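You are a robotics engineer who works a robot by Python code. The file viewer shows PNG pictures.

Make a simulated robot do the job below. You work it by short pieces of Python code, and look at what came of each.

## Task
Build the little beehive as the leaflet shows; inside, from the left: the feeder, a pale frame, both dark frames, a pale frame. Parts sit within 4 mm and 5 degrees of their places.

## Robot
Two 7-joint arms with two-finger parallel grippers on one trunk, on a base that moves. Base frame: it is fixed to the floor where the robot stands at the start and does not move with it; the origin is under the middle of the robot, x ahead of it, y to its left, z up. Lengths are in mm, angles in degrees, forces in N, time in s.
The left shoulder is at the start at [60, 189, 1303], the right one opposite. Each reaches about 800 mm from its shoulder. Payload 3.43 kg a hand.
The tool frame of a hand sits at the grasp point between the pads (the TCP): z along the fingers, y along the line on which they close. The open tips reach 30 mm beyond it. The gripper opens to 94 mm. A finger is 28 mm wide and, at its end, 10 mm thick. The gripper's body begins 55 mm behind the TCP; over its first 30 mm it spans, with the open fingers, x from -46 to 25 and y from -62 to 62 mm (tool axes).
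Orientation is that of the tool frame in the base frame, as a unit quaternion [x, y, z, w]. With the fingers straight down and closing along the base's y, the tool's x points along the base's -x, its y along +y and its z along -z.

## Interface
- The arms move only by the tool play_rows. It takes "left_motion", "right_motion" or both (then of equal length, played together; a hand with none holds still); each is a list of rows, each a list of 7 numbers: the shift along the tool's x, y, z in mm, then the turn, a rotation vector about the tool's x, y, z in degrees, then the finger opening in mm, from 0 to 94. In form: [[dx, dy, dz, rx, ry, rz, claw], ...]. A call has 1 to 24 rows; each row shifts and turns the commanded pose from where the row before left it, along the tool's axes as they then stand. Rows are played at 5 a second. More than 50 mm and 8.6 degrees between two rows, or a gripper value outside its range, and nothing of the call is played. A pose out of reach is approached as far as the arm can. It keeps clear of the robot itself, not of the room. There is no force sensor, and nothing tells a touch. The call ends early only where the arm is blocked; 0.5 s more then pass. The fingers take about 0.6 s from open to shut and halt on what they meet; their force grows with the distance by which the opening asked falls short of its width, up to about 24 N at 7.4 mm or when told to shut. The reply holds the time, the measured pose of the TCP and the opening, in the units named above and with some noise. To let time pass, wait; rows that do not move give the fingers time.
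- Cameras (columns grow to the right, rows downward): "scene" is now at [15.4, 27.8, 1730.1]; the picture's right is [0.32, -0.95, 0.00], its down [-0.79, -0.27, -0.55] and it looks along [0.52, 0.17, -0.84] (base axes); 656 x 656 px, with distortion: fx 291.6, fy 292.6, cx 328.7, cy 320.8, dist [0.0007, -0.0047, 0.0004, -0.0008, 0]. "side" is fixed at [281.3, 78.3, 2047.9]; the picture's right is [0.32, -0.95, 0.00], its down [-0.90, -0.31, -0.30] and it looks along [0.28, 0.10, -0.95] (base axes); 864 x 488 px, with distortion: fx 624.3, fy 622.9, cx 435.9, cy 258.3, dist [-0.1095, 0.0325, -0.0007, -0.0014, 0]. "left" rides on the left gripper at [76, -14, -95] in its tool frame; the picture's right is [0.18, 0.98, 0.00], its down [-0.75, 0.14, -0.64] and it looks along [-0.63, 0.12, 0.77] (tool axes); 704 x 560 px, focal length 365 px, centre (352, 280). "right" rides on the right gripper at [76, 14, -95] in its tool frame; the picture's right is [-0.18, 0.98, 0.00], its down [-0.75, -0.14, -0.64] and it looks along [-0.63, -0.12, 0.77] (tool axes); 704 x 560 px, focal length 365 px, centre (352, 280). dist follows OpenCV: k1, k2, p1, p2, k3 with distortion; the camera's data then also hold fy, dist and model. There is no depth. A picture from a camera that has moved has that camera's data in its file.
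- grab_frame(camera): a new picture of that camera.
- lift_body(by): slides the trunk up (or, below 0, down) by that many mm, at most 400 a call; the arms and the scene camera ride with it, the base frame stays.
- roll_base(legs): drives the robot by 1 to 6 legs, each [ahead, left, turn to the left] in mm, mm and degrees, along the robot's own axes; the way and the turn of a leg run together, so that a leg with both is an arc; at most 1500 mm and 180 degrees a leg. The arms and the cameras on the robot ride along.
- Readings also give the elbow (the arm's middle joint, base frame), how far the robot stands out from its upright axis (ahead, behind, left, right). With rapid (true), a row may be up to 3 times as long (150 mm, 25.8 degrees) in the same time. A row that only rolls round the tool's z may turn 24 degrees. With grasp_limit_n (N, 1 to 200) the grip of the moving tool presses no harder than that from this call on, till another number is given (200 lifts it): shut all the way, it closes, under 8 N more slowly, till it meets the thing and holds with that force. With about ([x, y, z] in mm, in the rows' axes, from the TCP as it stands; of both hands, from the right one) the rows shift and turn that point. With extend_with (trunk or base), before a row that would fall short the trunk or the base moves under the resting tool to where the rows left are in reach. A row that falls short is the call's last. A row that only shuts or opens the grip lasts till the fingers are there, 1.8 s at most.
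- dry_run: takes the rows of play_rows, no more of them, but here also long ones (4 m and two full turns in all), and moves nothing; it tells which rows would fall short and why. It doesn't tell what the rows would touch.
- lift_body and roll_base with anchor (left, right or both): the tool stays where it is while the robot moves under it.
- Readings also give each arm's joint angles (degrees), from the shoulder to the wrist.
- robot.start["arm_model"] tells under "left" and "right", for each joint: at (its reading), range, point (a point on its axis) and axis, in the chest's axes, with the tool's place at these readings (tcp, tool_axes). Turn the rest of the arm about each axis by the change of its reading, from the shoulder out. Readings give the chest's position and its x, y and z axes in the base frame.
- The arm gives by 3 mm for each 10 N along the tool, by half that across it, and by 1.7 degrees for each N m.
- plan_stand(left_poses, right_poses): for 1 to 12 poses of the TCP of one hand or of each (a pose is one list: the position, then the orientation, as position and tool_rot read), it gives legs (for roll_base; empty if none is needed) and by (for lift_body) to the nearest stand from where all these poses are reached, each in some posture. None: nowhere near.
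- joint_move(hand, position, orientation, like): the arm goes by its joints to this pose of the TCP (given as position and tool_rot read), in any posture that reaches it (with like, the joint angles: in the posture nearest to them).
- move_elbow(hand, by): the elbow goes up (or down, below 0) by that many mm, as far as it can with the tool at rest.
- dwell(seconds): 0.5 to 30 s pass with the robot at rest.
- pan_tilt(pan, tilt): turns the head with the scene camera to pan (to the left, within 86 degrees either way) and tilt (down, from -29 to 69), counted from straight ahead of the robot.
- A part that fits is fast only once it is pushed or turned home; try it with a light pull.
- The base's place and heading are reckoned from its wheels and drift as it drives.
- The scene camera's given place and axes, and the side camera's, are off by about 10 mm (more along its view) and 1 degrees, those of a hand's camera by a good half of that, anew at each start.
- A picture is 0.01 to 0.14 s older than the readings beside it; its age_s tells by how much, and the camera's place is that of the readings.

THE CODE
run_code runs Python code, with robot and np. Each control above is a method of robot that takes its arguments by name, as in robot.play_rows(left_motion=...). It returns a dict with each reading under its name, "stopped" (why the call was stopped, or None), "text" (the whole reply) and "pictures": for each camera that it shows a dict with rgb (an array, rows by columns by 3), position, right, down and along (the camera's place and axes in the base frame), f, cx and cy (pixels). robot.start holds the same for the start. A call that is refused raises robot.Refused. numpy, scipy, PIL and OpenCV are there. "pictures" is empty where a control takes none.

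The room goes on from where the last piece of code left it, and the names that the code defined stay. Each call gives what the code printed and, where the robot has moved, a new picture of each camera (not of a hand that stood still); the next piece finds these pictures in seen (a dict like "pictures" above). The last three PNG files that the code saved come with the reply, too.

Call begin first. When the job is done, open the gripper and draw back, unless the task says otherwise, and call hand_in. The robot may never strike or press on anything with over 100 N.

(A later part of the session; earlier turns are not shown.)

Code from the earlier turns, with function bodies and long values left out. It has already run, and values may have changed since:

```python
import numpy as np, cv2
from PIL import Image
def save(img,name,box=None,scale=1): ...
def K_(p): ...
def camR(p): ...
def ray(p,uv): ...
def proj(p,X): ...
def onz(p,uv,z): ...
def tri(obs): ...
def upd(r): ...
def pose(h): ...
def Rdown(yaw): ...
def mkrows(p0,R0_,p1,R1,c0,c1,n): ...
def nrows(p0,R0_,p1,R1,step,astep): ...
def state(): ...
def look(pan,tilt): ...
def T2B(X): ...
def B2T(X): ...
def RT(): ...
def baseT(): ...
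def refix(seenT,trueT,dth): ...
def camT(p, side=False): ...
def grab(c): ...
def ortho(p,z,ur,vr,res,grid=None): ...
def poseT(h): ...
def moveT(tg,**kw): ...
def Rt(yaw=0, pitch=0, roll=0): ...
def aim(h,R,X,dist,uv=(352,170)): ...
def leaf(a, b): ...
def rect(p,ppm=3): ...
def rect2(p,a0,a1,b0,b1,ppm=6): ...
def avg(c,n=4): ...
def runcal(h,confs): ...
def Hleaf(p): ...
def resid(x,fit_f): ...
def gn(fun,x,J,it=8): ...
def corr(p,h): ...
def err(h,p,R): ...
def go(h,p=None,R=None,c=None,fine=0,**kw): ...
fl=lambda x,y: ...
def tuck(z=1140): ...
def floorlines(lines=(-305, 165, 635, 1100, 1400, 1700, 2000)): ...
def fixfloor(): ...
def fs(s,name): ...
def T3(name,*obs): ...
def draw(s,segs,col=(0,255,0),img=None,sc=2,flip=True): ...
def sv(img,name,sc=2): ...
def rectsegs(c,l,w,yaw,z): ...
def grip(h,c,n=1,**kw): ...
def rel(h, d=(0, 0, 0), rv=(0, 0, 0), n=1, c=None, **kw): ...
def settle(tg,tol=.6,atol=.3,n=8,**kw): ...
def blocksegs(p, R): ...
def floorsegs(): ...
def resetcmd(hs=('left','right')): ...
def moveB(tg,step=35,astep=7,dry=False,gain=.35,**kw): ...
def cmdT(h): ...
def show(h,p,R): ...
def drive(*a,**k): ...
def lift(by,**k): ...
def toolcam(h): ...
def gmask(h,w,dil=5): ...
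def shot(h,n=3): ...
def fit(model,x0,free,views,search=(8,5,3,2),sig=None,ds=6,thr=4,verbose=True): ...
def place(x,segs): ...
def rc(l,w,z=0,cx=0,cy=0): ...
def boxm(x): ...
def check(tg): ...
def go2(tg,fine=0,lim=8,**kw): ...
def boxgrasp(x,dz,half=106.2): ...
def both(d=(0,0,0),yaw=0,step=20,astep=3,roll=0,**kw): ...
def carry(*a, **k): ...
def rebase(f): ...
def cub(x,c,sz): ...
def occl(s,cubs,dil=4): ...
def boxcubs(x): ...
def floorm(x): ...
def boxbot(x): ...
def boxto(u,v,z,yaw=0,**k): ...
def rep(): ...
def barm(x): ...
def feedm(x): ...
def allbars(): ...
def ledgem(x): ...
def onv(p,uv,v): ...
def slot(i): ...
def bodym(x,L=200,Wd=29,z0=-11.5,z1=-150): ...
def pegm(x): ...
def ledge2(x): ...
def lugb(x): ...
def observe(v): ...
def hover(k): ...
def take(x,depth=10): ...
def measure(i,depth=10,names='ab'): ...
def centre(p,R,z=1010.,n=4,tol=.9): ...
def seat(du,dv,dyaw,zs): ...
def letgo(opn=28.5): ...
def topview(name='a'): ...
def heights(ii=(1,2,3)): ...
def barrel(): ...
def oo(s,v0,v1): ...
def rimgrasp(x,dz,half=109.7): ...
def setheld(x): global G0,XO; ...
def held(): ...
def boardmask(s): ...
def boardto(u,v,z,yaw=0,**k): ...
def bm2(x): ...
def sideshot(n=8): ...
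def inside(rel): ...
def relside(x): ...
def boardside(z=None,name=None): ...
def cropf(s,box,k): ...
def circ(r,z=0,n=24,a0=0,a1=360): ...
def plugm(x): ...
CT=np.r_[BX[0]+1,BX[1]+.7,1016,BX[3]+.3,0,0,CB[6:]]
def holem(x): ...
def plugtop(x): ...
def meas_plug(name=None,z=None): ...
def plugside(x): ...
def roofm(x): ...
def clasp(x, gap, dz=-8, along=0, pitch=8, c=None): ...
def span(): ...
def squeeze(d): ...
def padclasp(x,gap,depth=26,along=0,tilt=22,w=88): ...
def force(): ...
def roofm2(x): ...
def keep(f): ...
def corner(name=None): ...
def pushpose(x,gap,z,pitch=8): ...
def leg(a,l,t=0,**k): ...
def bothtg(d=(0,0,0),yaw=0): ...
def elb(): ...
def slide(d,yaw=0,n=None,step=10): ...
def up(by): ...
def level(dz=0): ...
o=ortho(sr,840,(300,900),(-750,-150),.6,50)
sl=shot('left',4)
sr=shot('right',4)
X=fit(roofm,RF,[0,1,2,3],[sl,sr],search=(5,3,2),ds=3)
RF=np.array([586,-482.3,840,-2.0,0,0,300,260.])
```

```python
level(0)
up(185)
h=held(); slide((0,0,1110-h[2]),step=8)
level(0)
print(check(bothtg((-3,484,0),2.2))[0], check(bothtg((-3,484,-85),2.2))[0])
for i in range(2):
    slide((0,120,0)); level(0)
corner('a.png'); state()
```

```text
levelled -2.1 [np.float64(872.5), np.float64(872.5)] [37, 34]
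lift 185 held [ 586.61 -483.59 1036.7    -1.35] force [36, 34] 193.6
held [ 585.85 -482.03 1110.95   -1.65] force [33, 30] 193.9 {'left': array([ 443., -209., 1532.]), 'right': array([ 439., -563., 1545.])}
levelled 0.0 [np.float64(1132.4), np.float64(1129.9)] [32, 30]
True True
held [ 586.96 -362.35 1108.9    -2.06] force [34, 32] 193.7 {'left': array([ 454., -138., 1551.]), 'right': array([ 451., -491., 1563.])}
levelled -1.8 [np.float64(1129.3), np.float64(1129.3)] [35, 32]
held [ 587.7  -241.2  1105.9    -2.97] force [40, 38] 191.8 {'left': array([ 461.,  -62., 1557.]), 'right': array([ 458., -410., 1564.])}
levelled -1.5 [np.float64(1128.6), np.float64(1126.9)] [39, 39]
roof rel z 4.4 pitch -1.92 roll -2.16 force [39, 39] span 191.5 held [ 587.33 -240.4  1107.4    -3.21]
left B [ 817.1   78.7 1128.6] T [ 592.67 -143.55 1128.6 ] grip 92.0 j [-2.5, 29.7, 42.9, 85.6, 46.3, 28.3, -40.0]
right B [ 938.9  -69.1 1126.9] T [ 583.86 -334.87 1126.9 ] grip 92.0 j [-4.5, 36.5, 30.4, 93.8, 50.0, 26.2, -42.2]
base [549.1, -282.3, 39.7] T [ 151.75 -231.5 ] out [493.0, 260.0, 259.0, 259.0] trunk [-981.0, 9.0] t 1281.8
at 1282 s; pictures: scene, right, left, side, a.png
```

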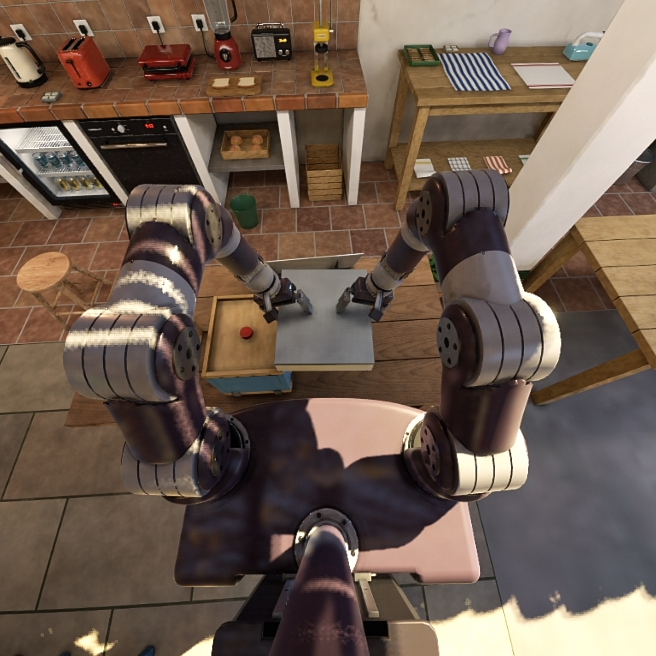

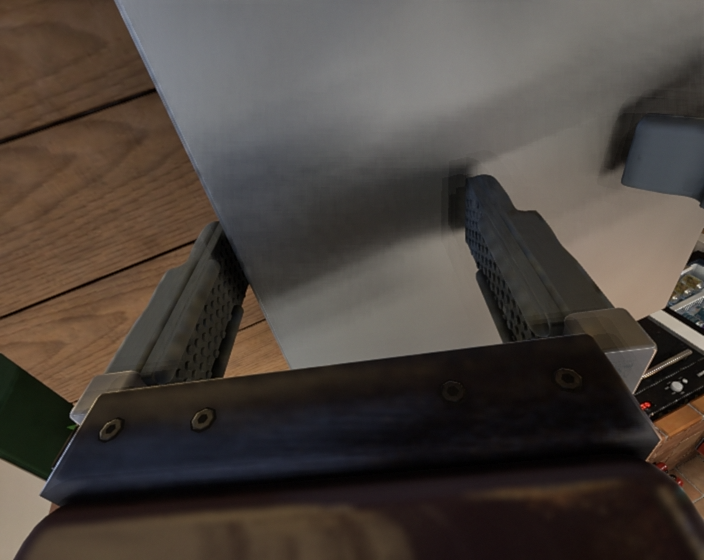

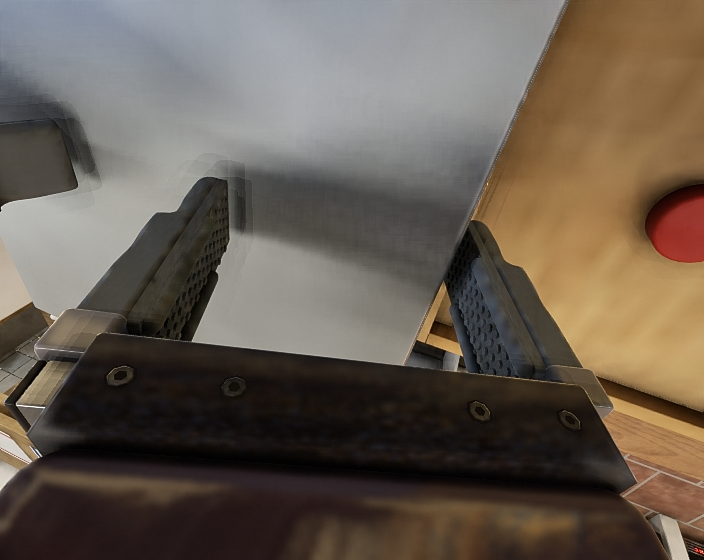

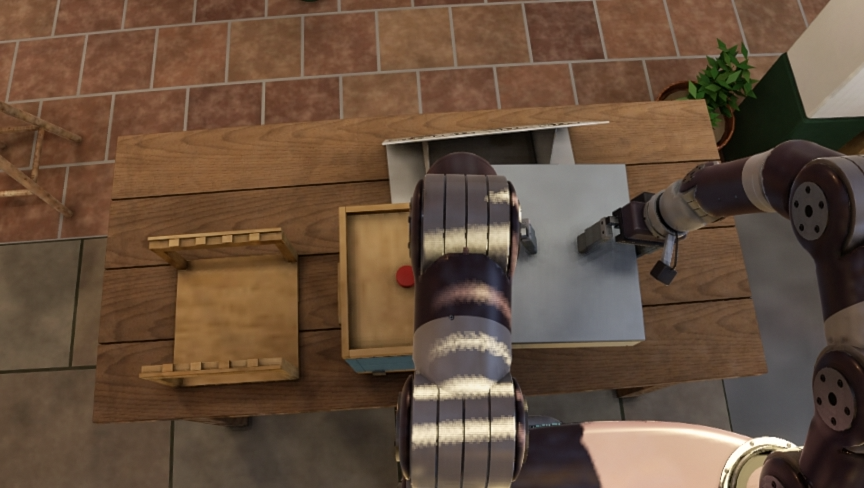

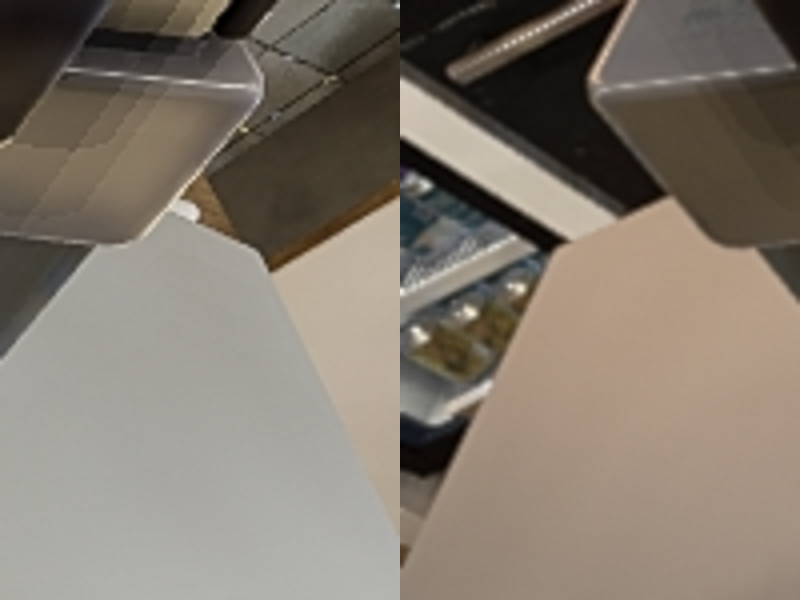

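```python
slide((-2,120,0),1.5); level(0)
h=held(); slide((583-h[0],1.2-h[1],1105-h[2]),0.1-h[3]); level(0)
def avgpose(n=6):
    A=[]
    for i in range(n):
        upd(robot.grab_frame(camera='left')); A.append(np.r_[held(),poseT('left')[0][2],poseT('right')[0][2]])
    return np.mean(A,0),np.std(A,0)
def roofside(z=None,name=None,x0=(0,0,0),free=(0,1,3)):
    s=sideshot();z=held()[2] if z is None else z
    x=inside(np.r_[x0[0],x0[1],z-993.5,x0[2],0,0,300,260])
    x=fit(roofm,x,list(free),[s],ds=3,search=(5,3,2,1.5));print('side rel',relside(x))
    if name:
        im=draw(s,roofm(x),sc=4);Image.fromarray(im[140*4:400*4,290*4:550*4]).save(name)
    return x,s
print(avgpose())
x,s=roofside(name='a.png')
corner('b.png'); state()
```

```text
held [ 585.38 -120.44 1104.4    -2.01] force [38, 36] 191.9 {'left': array([ 452.,   13., 1556.]), 'right': array([ 454., -330., 1558.])}
levelled 0.2 [np.float64(1124.7), np.float64(1124.6)] [36, 35]
held [ 582.2     1.92 1101.75    0.38] force [33, 32] 194.0 {'left': array([ 441.,   90., 1538.]), 'right': array([ 438., -262., 1530.])}
levelled -1.4 [np.float64(1122.4), np.float64(1123.5)] [33, 32]
(array([ 582.88,    1.97, 1102.6 ,   -0.65,    0.  ,    0.24, 1122.4 , 1123.5 ]), array([0., 0., 0., 0., 0., 0., 0., 0.]))
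fit [ 597.18   -6.16 1088.85   -0.59    0.      0.    300.    260.  ] n 233 inl 196 med 0.27
side rel [  5.2    0.07 109.1   -0.13]
roof rel z 7.8 pitch -2.02 roll 4.21 force [33, 32] span 192.2 held [ 582.88    1.97 1102.6    -0.65]
left B [ 647.7  252.9 1122.4] T [ 583.89   99.27 1122.4 ] grip 91.1 j [32.8, 37.1, 38.3, 76.5, 27.6, 41.3, -52.7]
right B [ 776.4  110.2 1123.5] T [ 583.62  -92.89 1123.5 ] grip 91.0 j [-35.9, 52.2, 16.6, 79.5, 41.2, 26.7, -3.7]
base [549.1, -282.3, 39.7] T [ 151.75 -231.5 ] out [478.0, 260.0, 476.0, 278.0] trunk [-981.0, 9.0] t 1291.7
at 1292 s; pictures: scene, right, left, side, a.png, b.png
```

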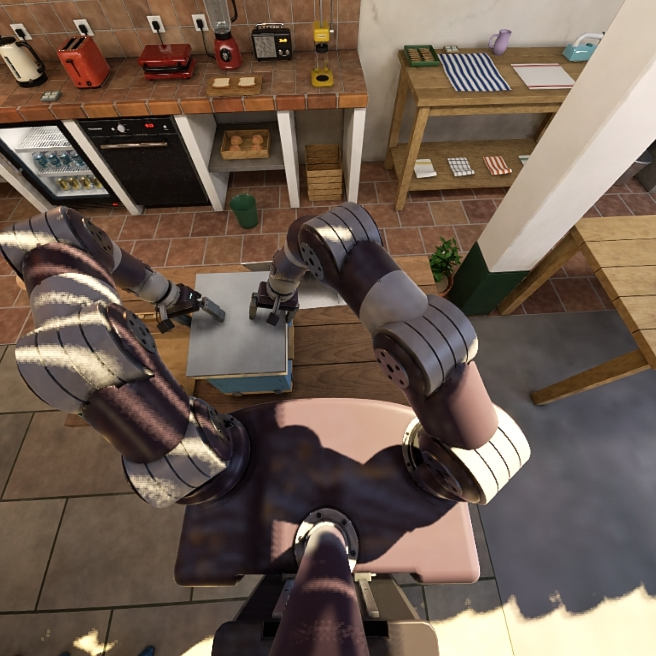

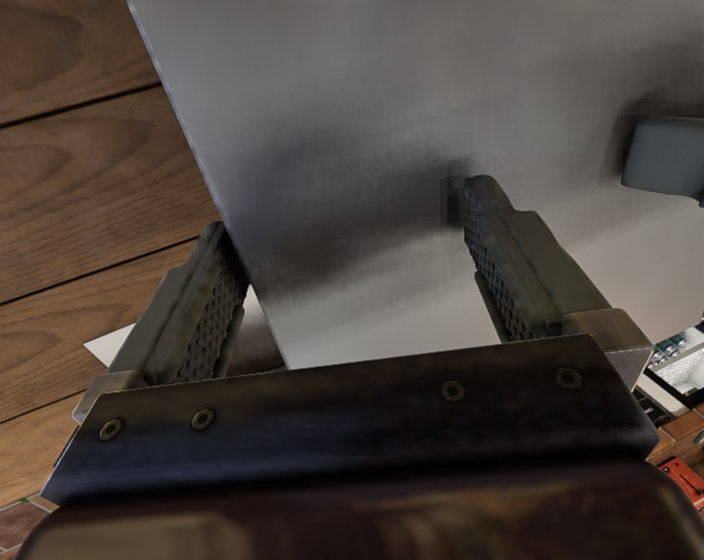

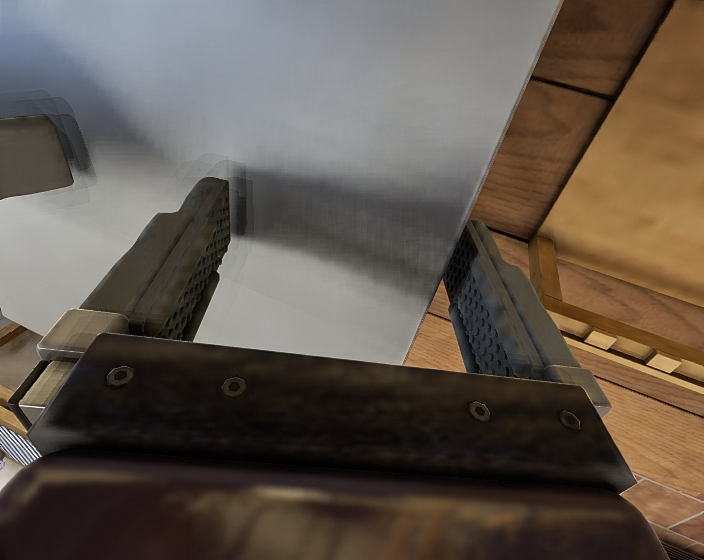

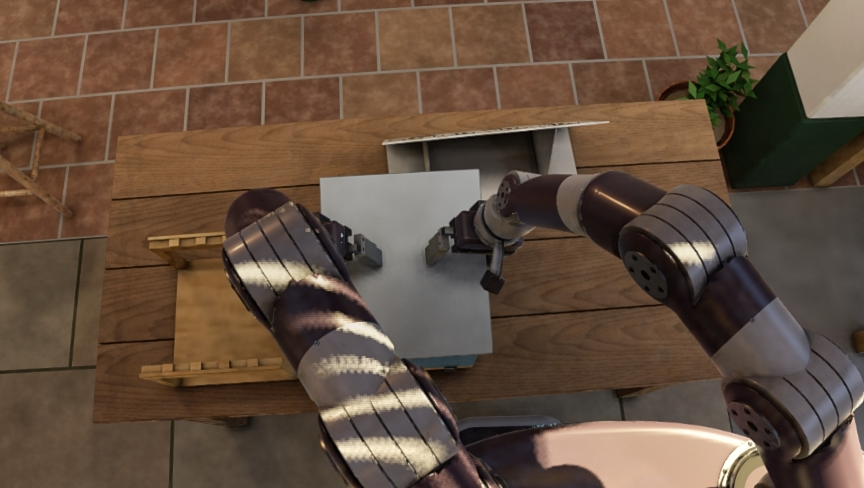

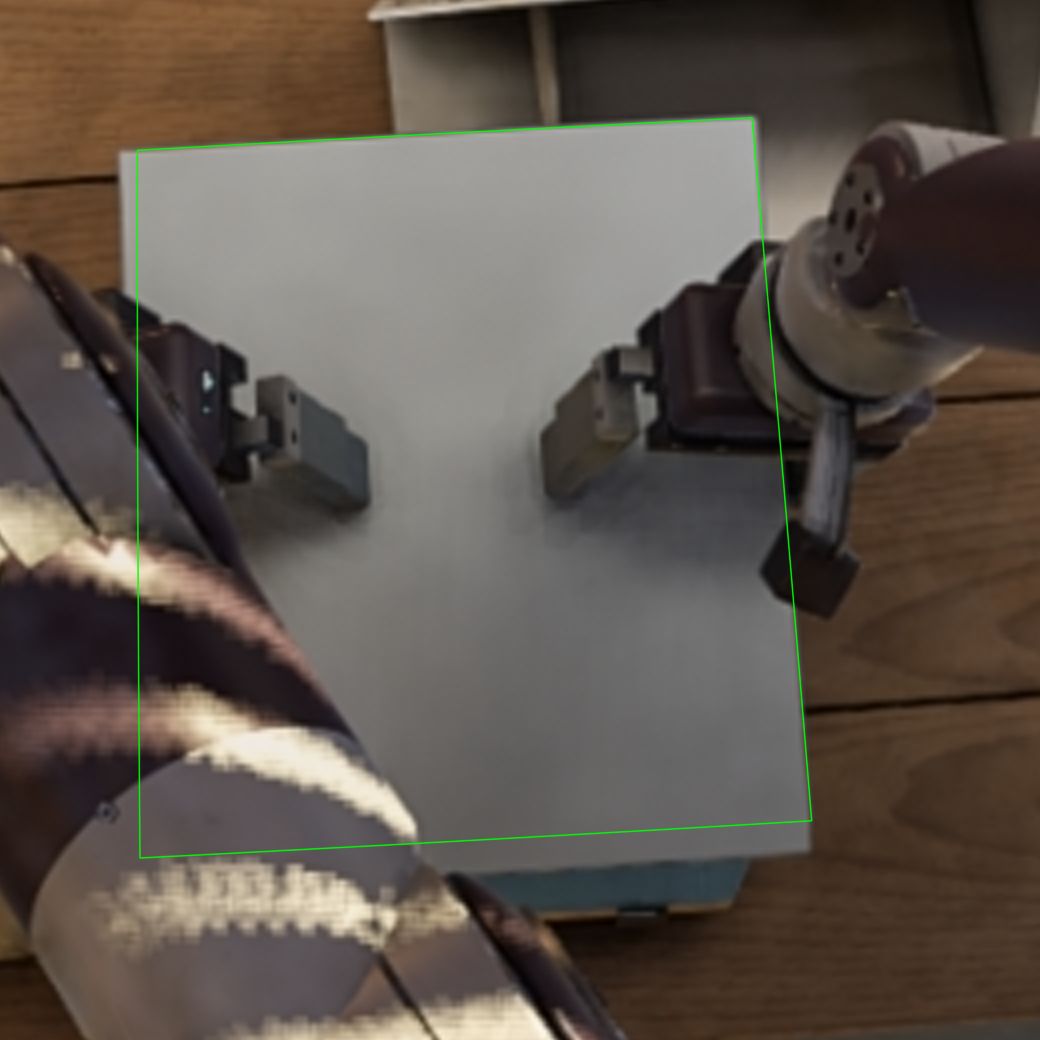

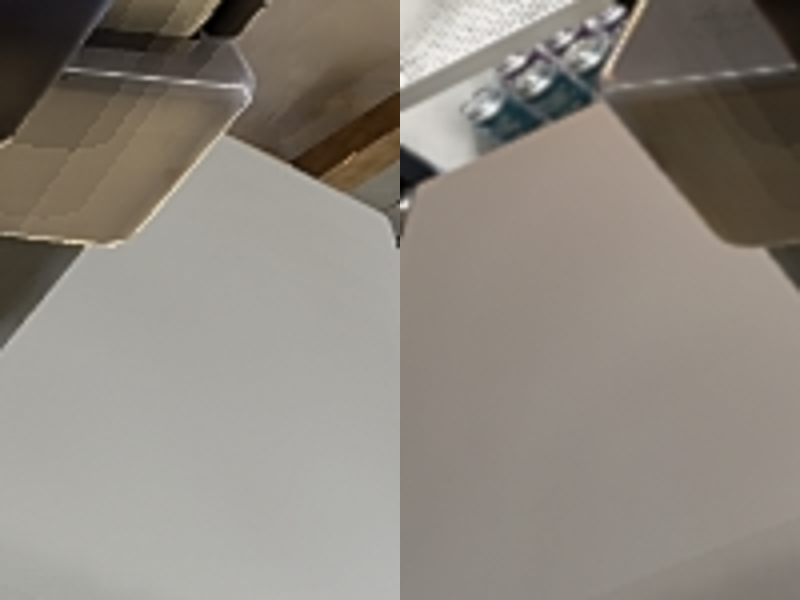

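```python
sl=shot('left',4);sr=shot('right',4);sc=shot('scene',4)
h=held()
best=None
for p0 in (-4,-7,-10):
    X=fit(roofm,np.r_[h[:4],p0,0,300,260],[0,1,2,3,4,5],[sl,sr],search=(8,5,3,2),ds=3,sig=[5,2,3,1,10,2])
sv(draw(sl,roofm(X)),'a.png');sv(draw(sr,roofm(X)),'b.png')
s=sideshot()
for p0 in (-4,-7,-10):
    x=inside(np.r_[0,0,h[2]-993.5,0,p0,0,300,260])
    x=fit(roofm,x,[0,1,3,4],[s],ds=3,search=(5,3,2,1.5));print('side rel',relside(x),x[4])
save(sc['rgb'],'c.png',(170,260,330,410),6)
```

```text
fit [ 582.78    3.2  1109.37   -0.26   -5.31    0.06  300.    260.  ] n 62 inl 59 med 0.07
fit [ 582.78    3.2  1109.36   -0.26   -5.34    0.06  300.    260.  ] n 62 inl 58 med 0.06
fit [ 582.78    3.31 1109.3    -0.27   -5.37   -0.52  300.    260.  ] n 61 inl 57 med 0.09
fit [ 584.78   -6.32 1088.85    0.19  -13.31    0.    300.    260.  ] n 327 inl 276 med 0.27
side rel [ -7.2   -0.2  109.1    0.65] -13.308219112701542
fit [ 584.78   -6.32 1088.85    0.19  -13.31    0.    300.    260.  ] n 327 inl 276 med 0.27
side rel [ -7.2   -0.2  109.1    0.65] -13.308562958637307
fit [ 584.77   -6.34 1088.85    0.18  -13.36    0.    300.    260.  ] n 327 inl 277 med 0.27
side rel [ -7.22  -0.21 109.1    0.64] -13.361014986903896
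at 1292 s; pictures: a.png, b.png, c.png
```

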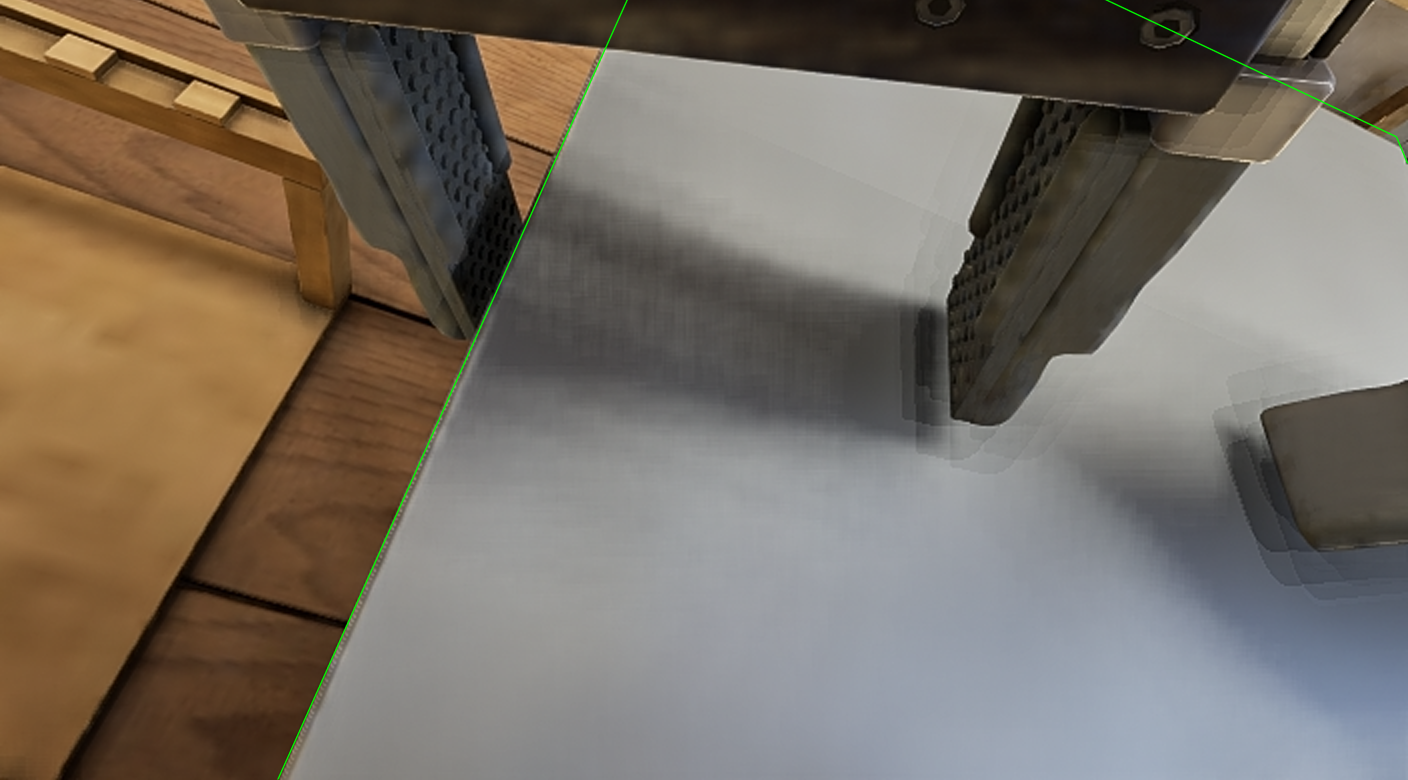

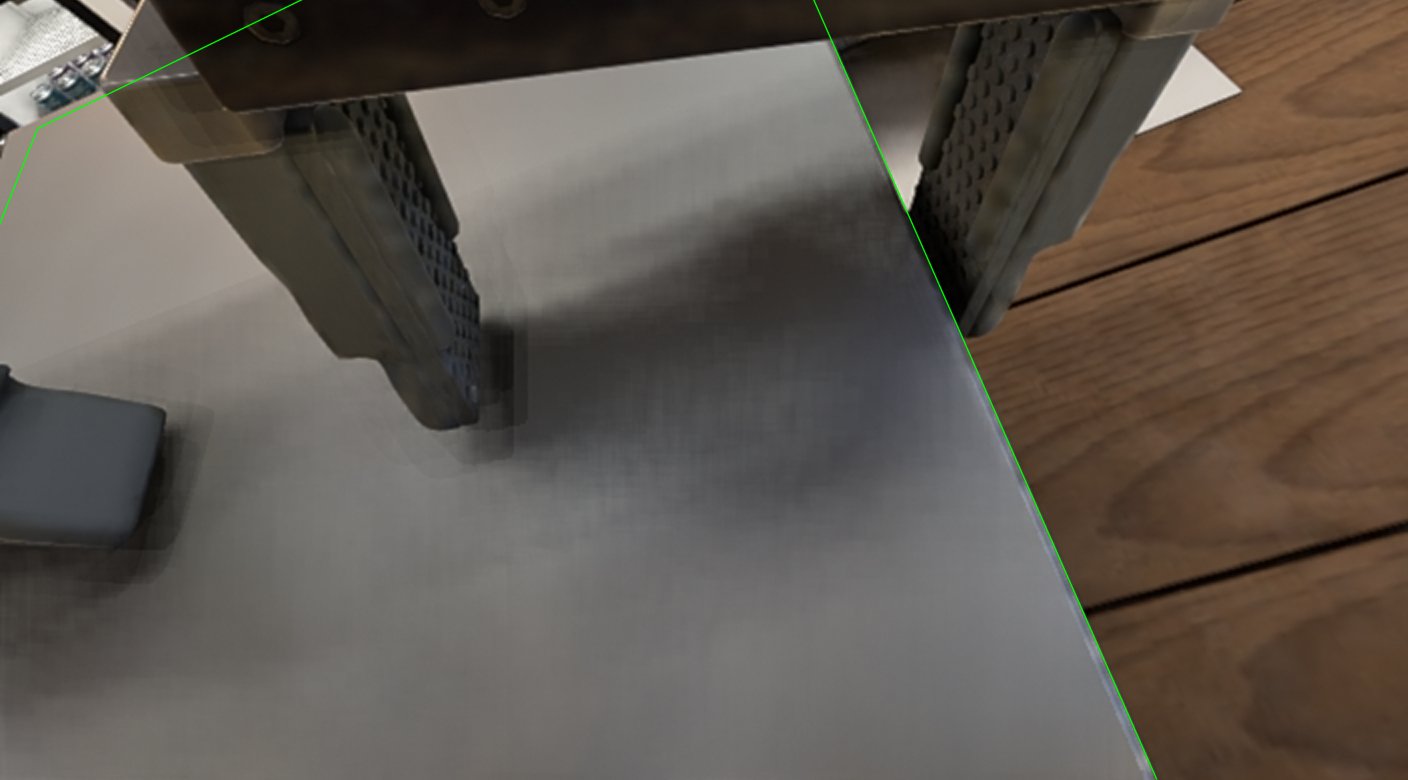

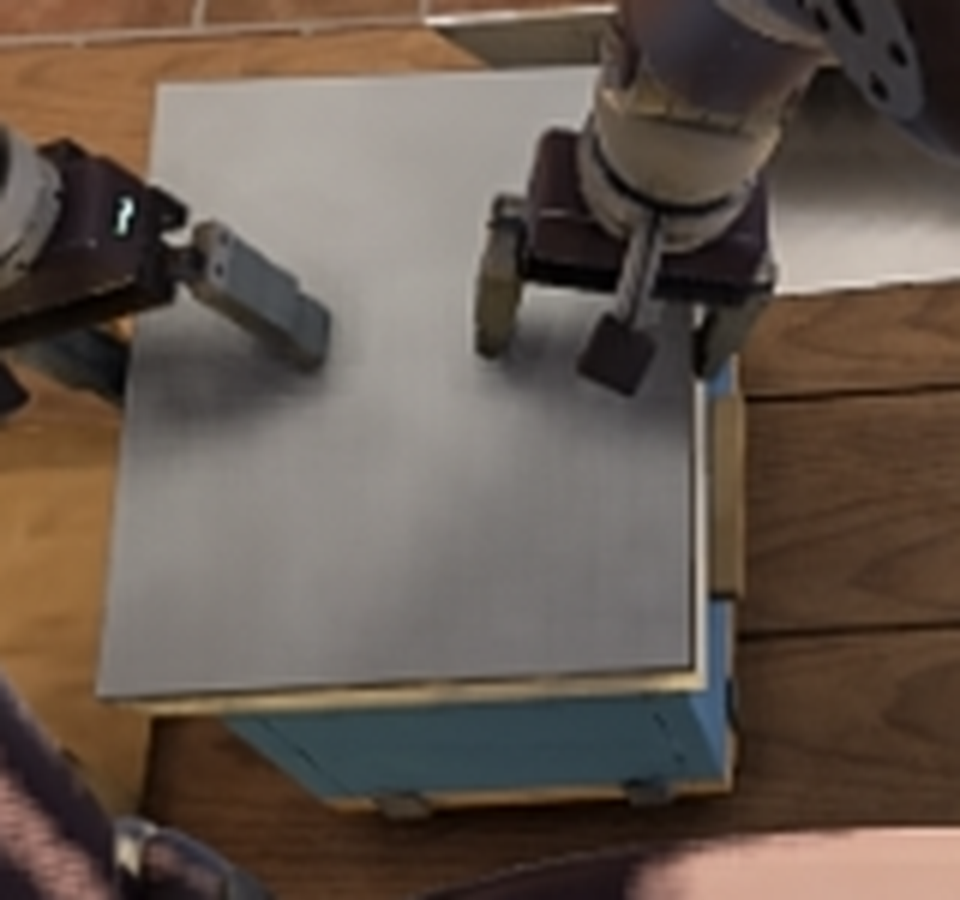

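```python
def rs(p0,name=None,free=(0,1,3,4),z=None):
    s=sideshot();h=held();z=h[2] if z is None else z
    x=inside(np.r_[h[0]-582.2+25*np.sin(np.radians(p0))-1,0,z-993.5,0,p0,0,300,260])
    x=fit(roofm,x,list(free),[s],ds=3,search=(5,3,2,1.5),verbose=False);r=relside(x)
    print('side rel',r,'pitch %.1f pivot u %.1f'%(x[4],r[0]-25*np.sin(np.radians(x[4]))),'held',h[[0,1,2,3,5]],force())
    if name:
        im=draw(s,roofm(x),sc=4);Image.fromarray(im[140*4:400*4,290*4:550*4]).save(name)
    return x
p=-12
for i in range(3):
    both((1.5,0,-6),step=2)
    p=rs(p+2.5,'a.png')[4]
corner('b.png')
sc=shot('scene',4);save(sc['rgb'],'c.png',(170,260,330,410),6)
```

```text
side rel [ -4.18  -0.73 103.8    0.22] pitch -9.0 pivot u -0.3 held [ 583.84    1.97 1097.3    -0.21    0.6 ] [33, 30]
side rel [-5.88 -1.16 97.35  0.62] pitch -12.9 pivot u -0.3 held [ 586.19    1.67 1090.85   -0.31    0.75] [33, 30]
side rel [-4.97 -1.65 92.    0.43] pitch -11.6 pivot u 0.1 held [ 586.8     0.78 1085.5    -0.41    0.42] [36, 32]
roof rel z 1.7 pitch 1.10 roll 4.25 force [36, 32] span 192.8 held [ 586.8     0.78 1085.5    -0.41]
at 1295 s; pictures: scene, right, left, side, a.png, b.png, c.png
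```

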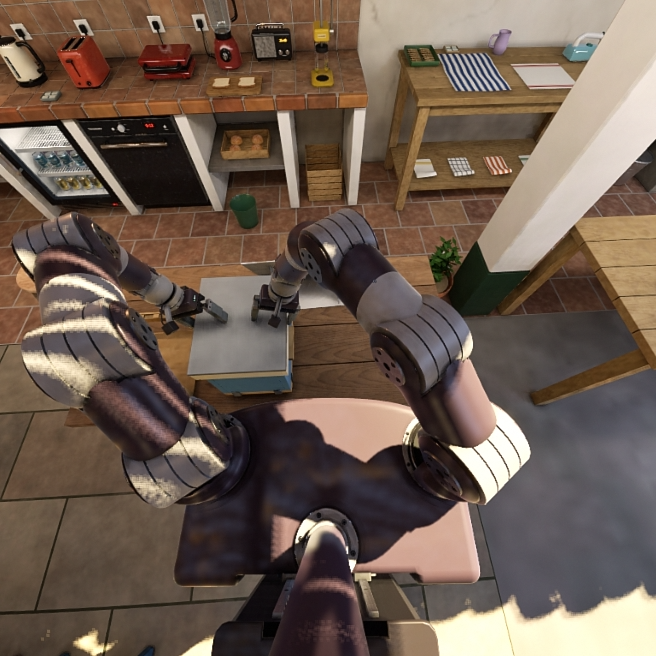

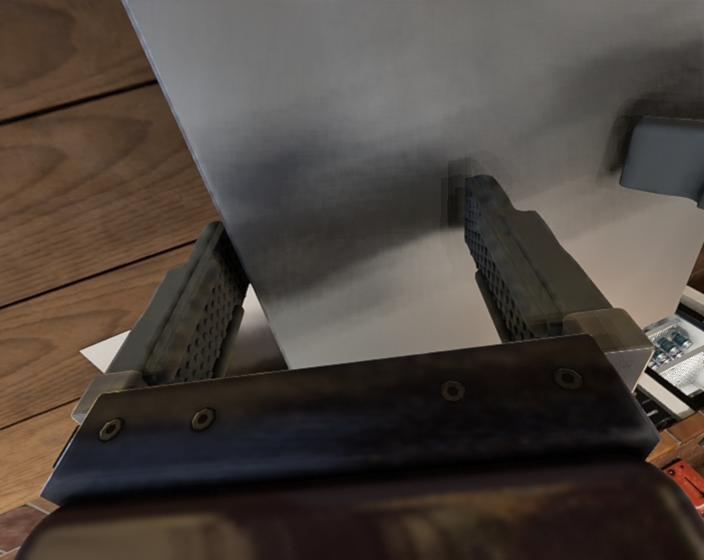

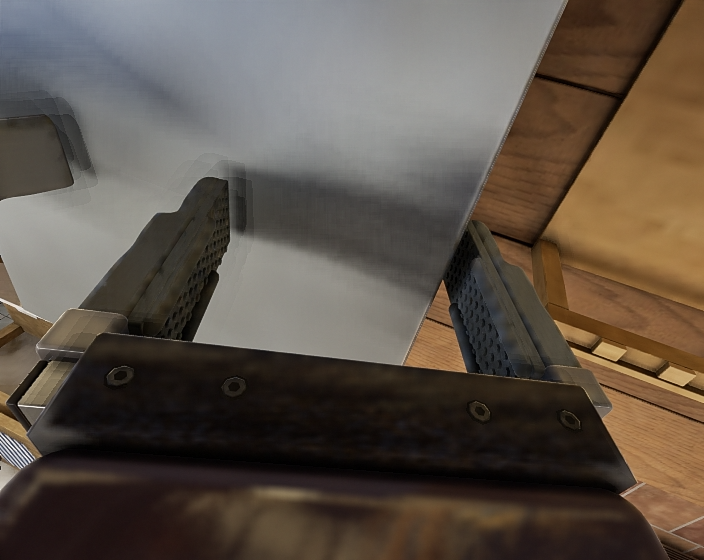

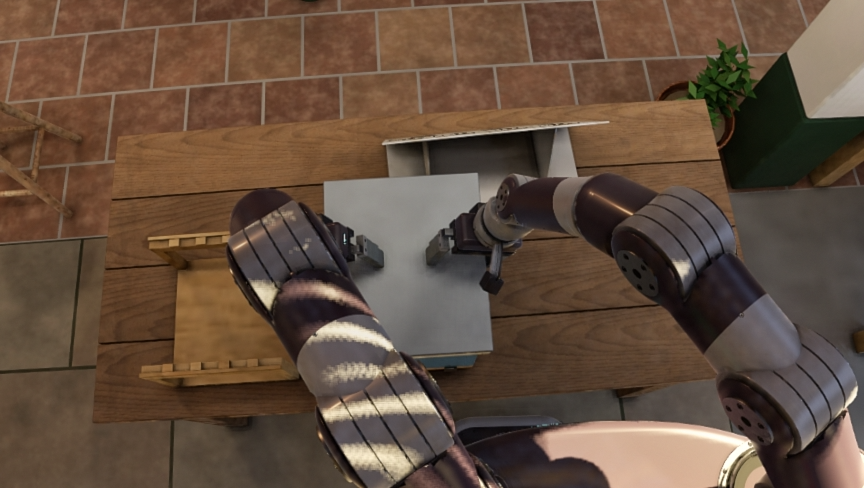

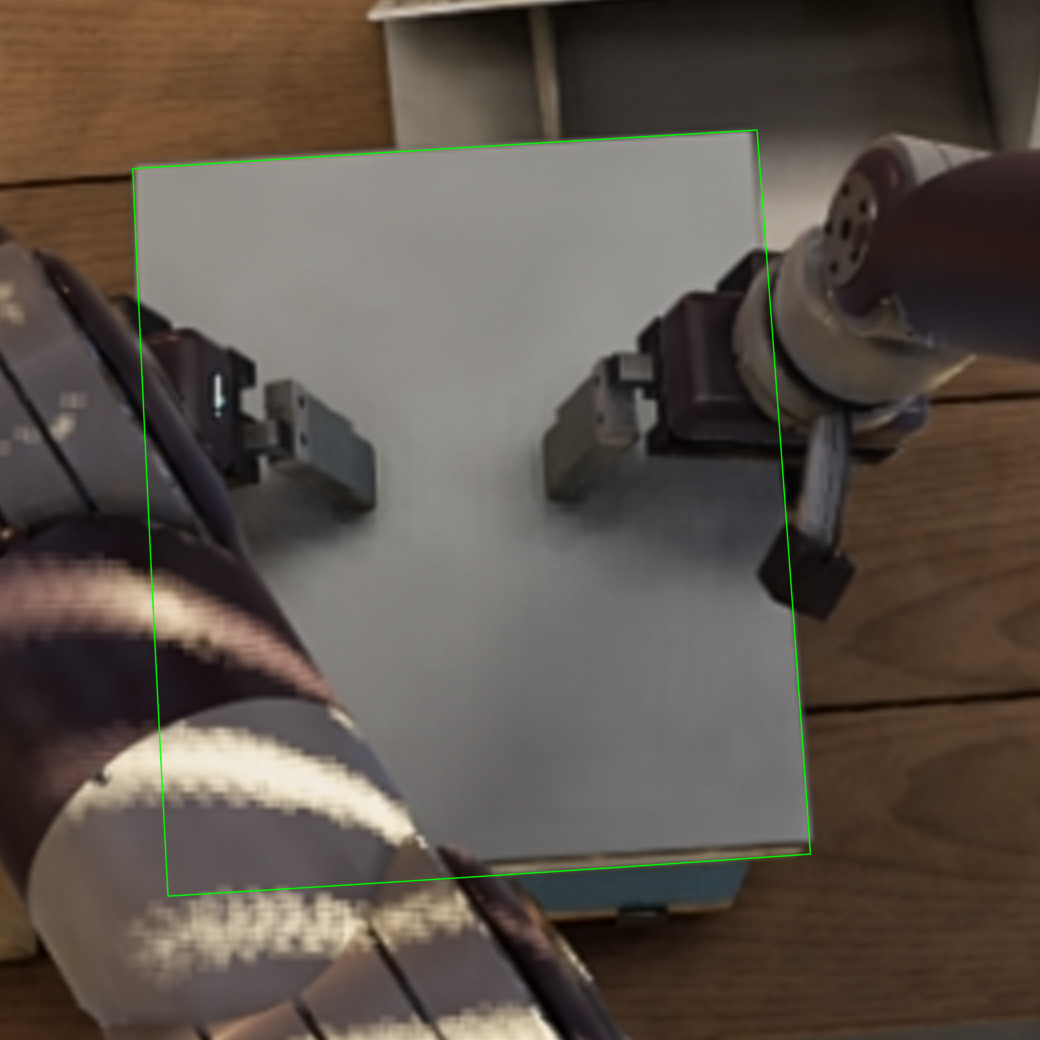

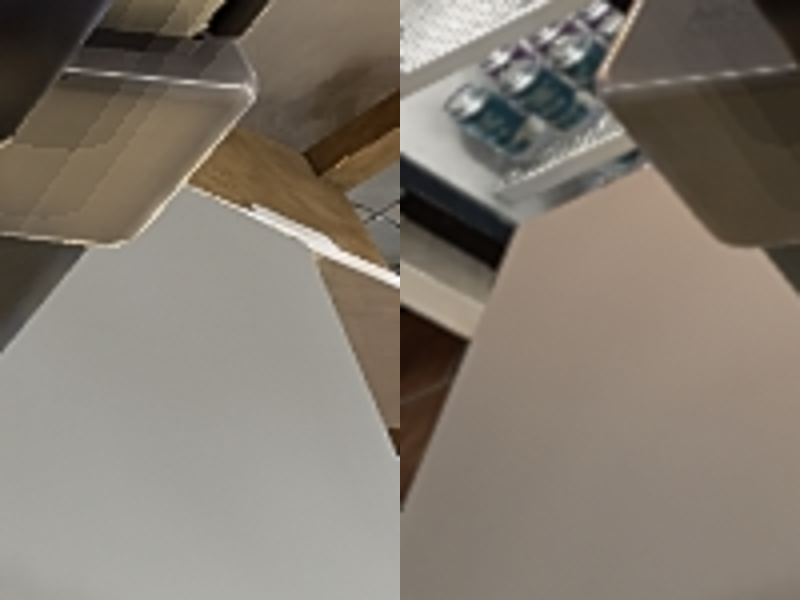

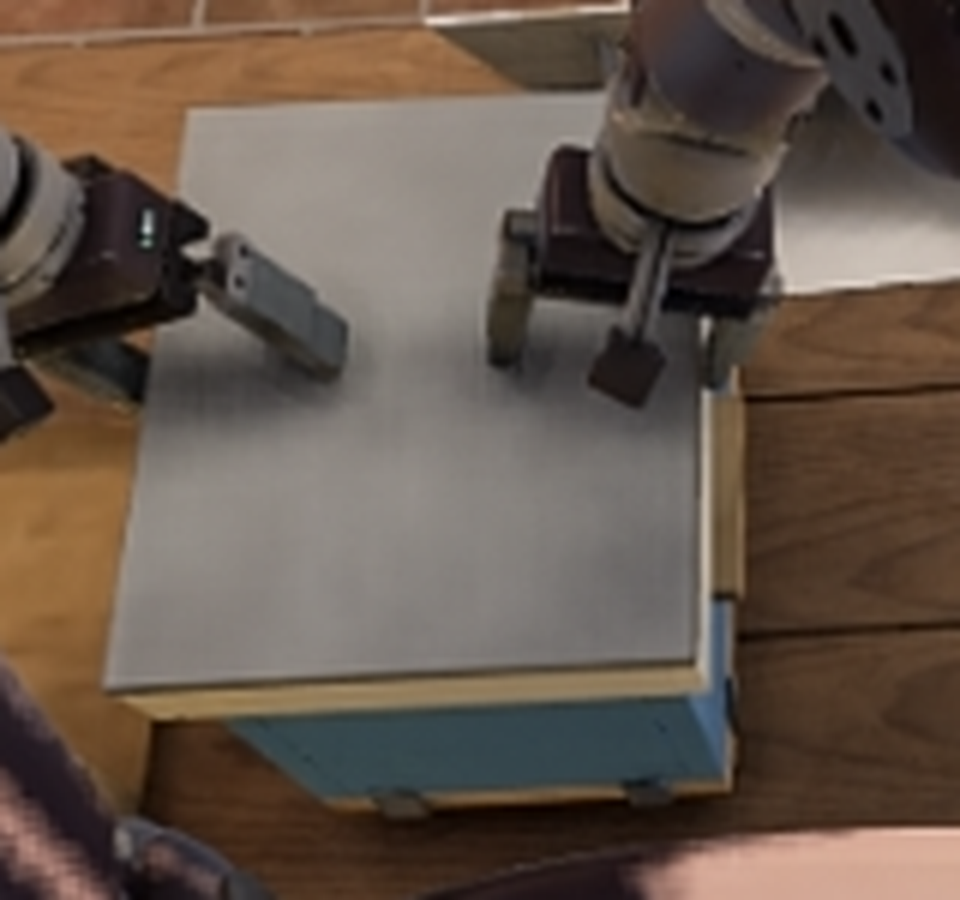

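```python
def roofm2(x):
    L,W=x[6]/2,x[7]/2
    segs=[((L,W,0),(L,-W,0)),((L,W,0),(L-55,W,0)),((L,-W,0),(L-55,-W,0)),((-L,-W,0),(-L+75,-W,0)),((-L,-W,0),(-L,-W+115,0)),((-L,-W,-60),(-L,-W+100,-60))]
    return place(x,segs)
def rs(p0,name=None,free=(0,1,2,3,4),z=None,u0=None):
    s=sideshot(12);h=held();z=h[2] if z is None else z
    x=inside(np.r_[h[0]-582.2+25*np.sin(np.radians(p0))-1 if u0 is None else u0,-1,z-993.5,0,p0,0,300,260])
    sg=np.array([20,20,2,20,20,20])[list(free)]
    x=fit(roofm2,x,list(free),[s],ds=2,search=(2,1.5,1),verbose=False,sig=sg);r=relside(x)
    print('side rel',r,'pitch %.1f pivot u %.1f'%(x[4],r[0]-25*np.sin(np.radians(x[4]))),'held',h[[0,1,2,3,5]],force())
    if name:
        im=draw(s,roofm2(x),sc=4);Image.fromarray(im[140*4:400*4,290*4:550*4]).save(name)
    return x
for p0 in (-2,-6,-4): rs(p0,'a.png')
```

```text
side rel [ -0.43   0.12 100.94   0.24] pitch -2.3 pivot u 0.6 held [ 586.8     0.78 1085.5    -0.41    0.42] [36, 32]
side rel [ -0.42   0.12 100.92   0.24] pitch -2.3 pivot u 0.6 held [ 586.8     0.78 1085.5    -0.41    0.42] [36, 32]
side rel [ -0.42   0.11 100.92   0.24] pitch -2.3 pivot u 0.6 held [ 586.8     0.78 1085.5    -0.41    0.42] [36, 32]
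at 1295 s; pictures: a.png
```

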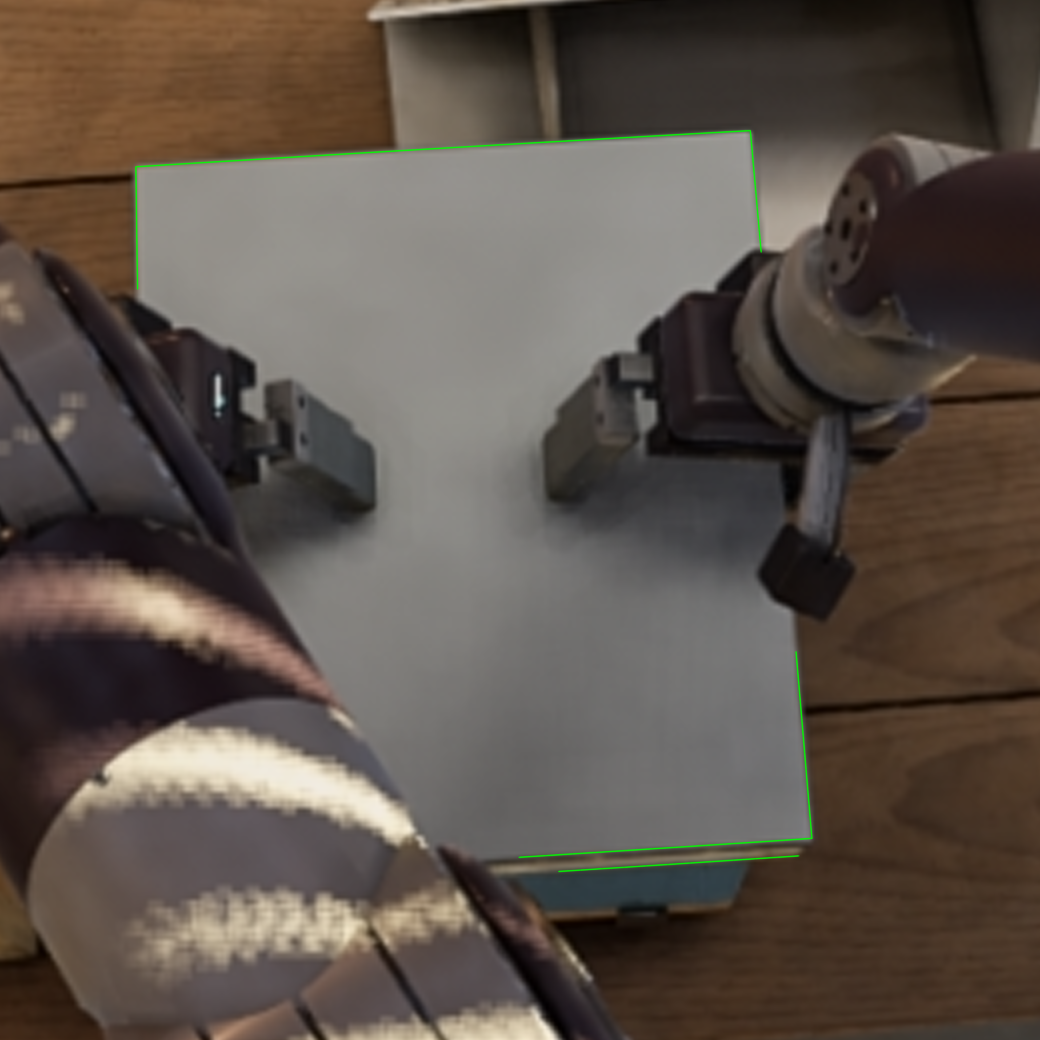

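```python
def zerr(): return [round(poseT(h)[0][2]-cmdT(h)[0][2],1) for h in('left','right')]
print(zerr())
both((-1,0.5,-5),step=2); x=rs(-1); print(zerr())
both((-1,0,-5),step=2); x=rs(0); print(zerr())
both((0,0,-5),step=2); x=rs(0); print(zerr())
both((0,0,-5),step=2); x=rs(0,'a.png'); print(zerr())
corner('b.png')
sc=shot('scene',4);save(sc['rgb'],'c.png',(170,260,330,410),6)
```

```text
[np.float64(-3.2), np.float64(-2.8)]
side rel [-1.12  0.69 95.46  0.41] pitch -1.8 pivot u -0.3 held [ 586.06    2.12 1080.55   -0.56    0.39] [33, 30]
[np.float64(-3.2), np.float64(-2.7)]
side rel [-2.05  0.22 90.52  0.56] pitch -1.7 pivot u -1.3 held [ 586.11    1.48 1074.8     0.28    0.24] [36, 32]
[np.float64(-4.2), np.float64(-3.2)]
side rel [-1.82  1.02 85.68  0.34] pitch -1.7 pivot u -1.1 held [ 584.92    1.88 1069.15    0.      0.51] [36, 31]
[np.float64(-4.3), np.float64(-4.3)]
side rel [-1.68 -0.12 79.71  0.22] pitch -1.9 pivot u -0.8 held [ 585.6     0.86 1064.85   -0.3     1.05] [36, 35]
[np.float64(-2.8), np.float64(-4.5)]
roof rel z -1.8 pitch -1.77 roll 2.69 force [36, 35] span 192.2 held [ 585.6     0.86 1064.85   -0.3 ]
at 1299 s; pictures: scene, right, left, side, a.png, b.png, c.png
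```

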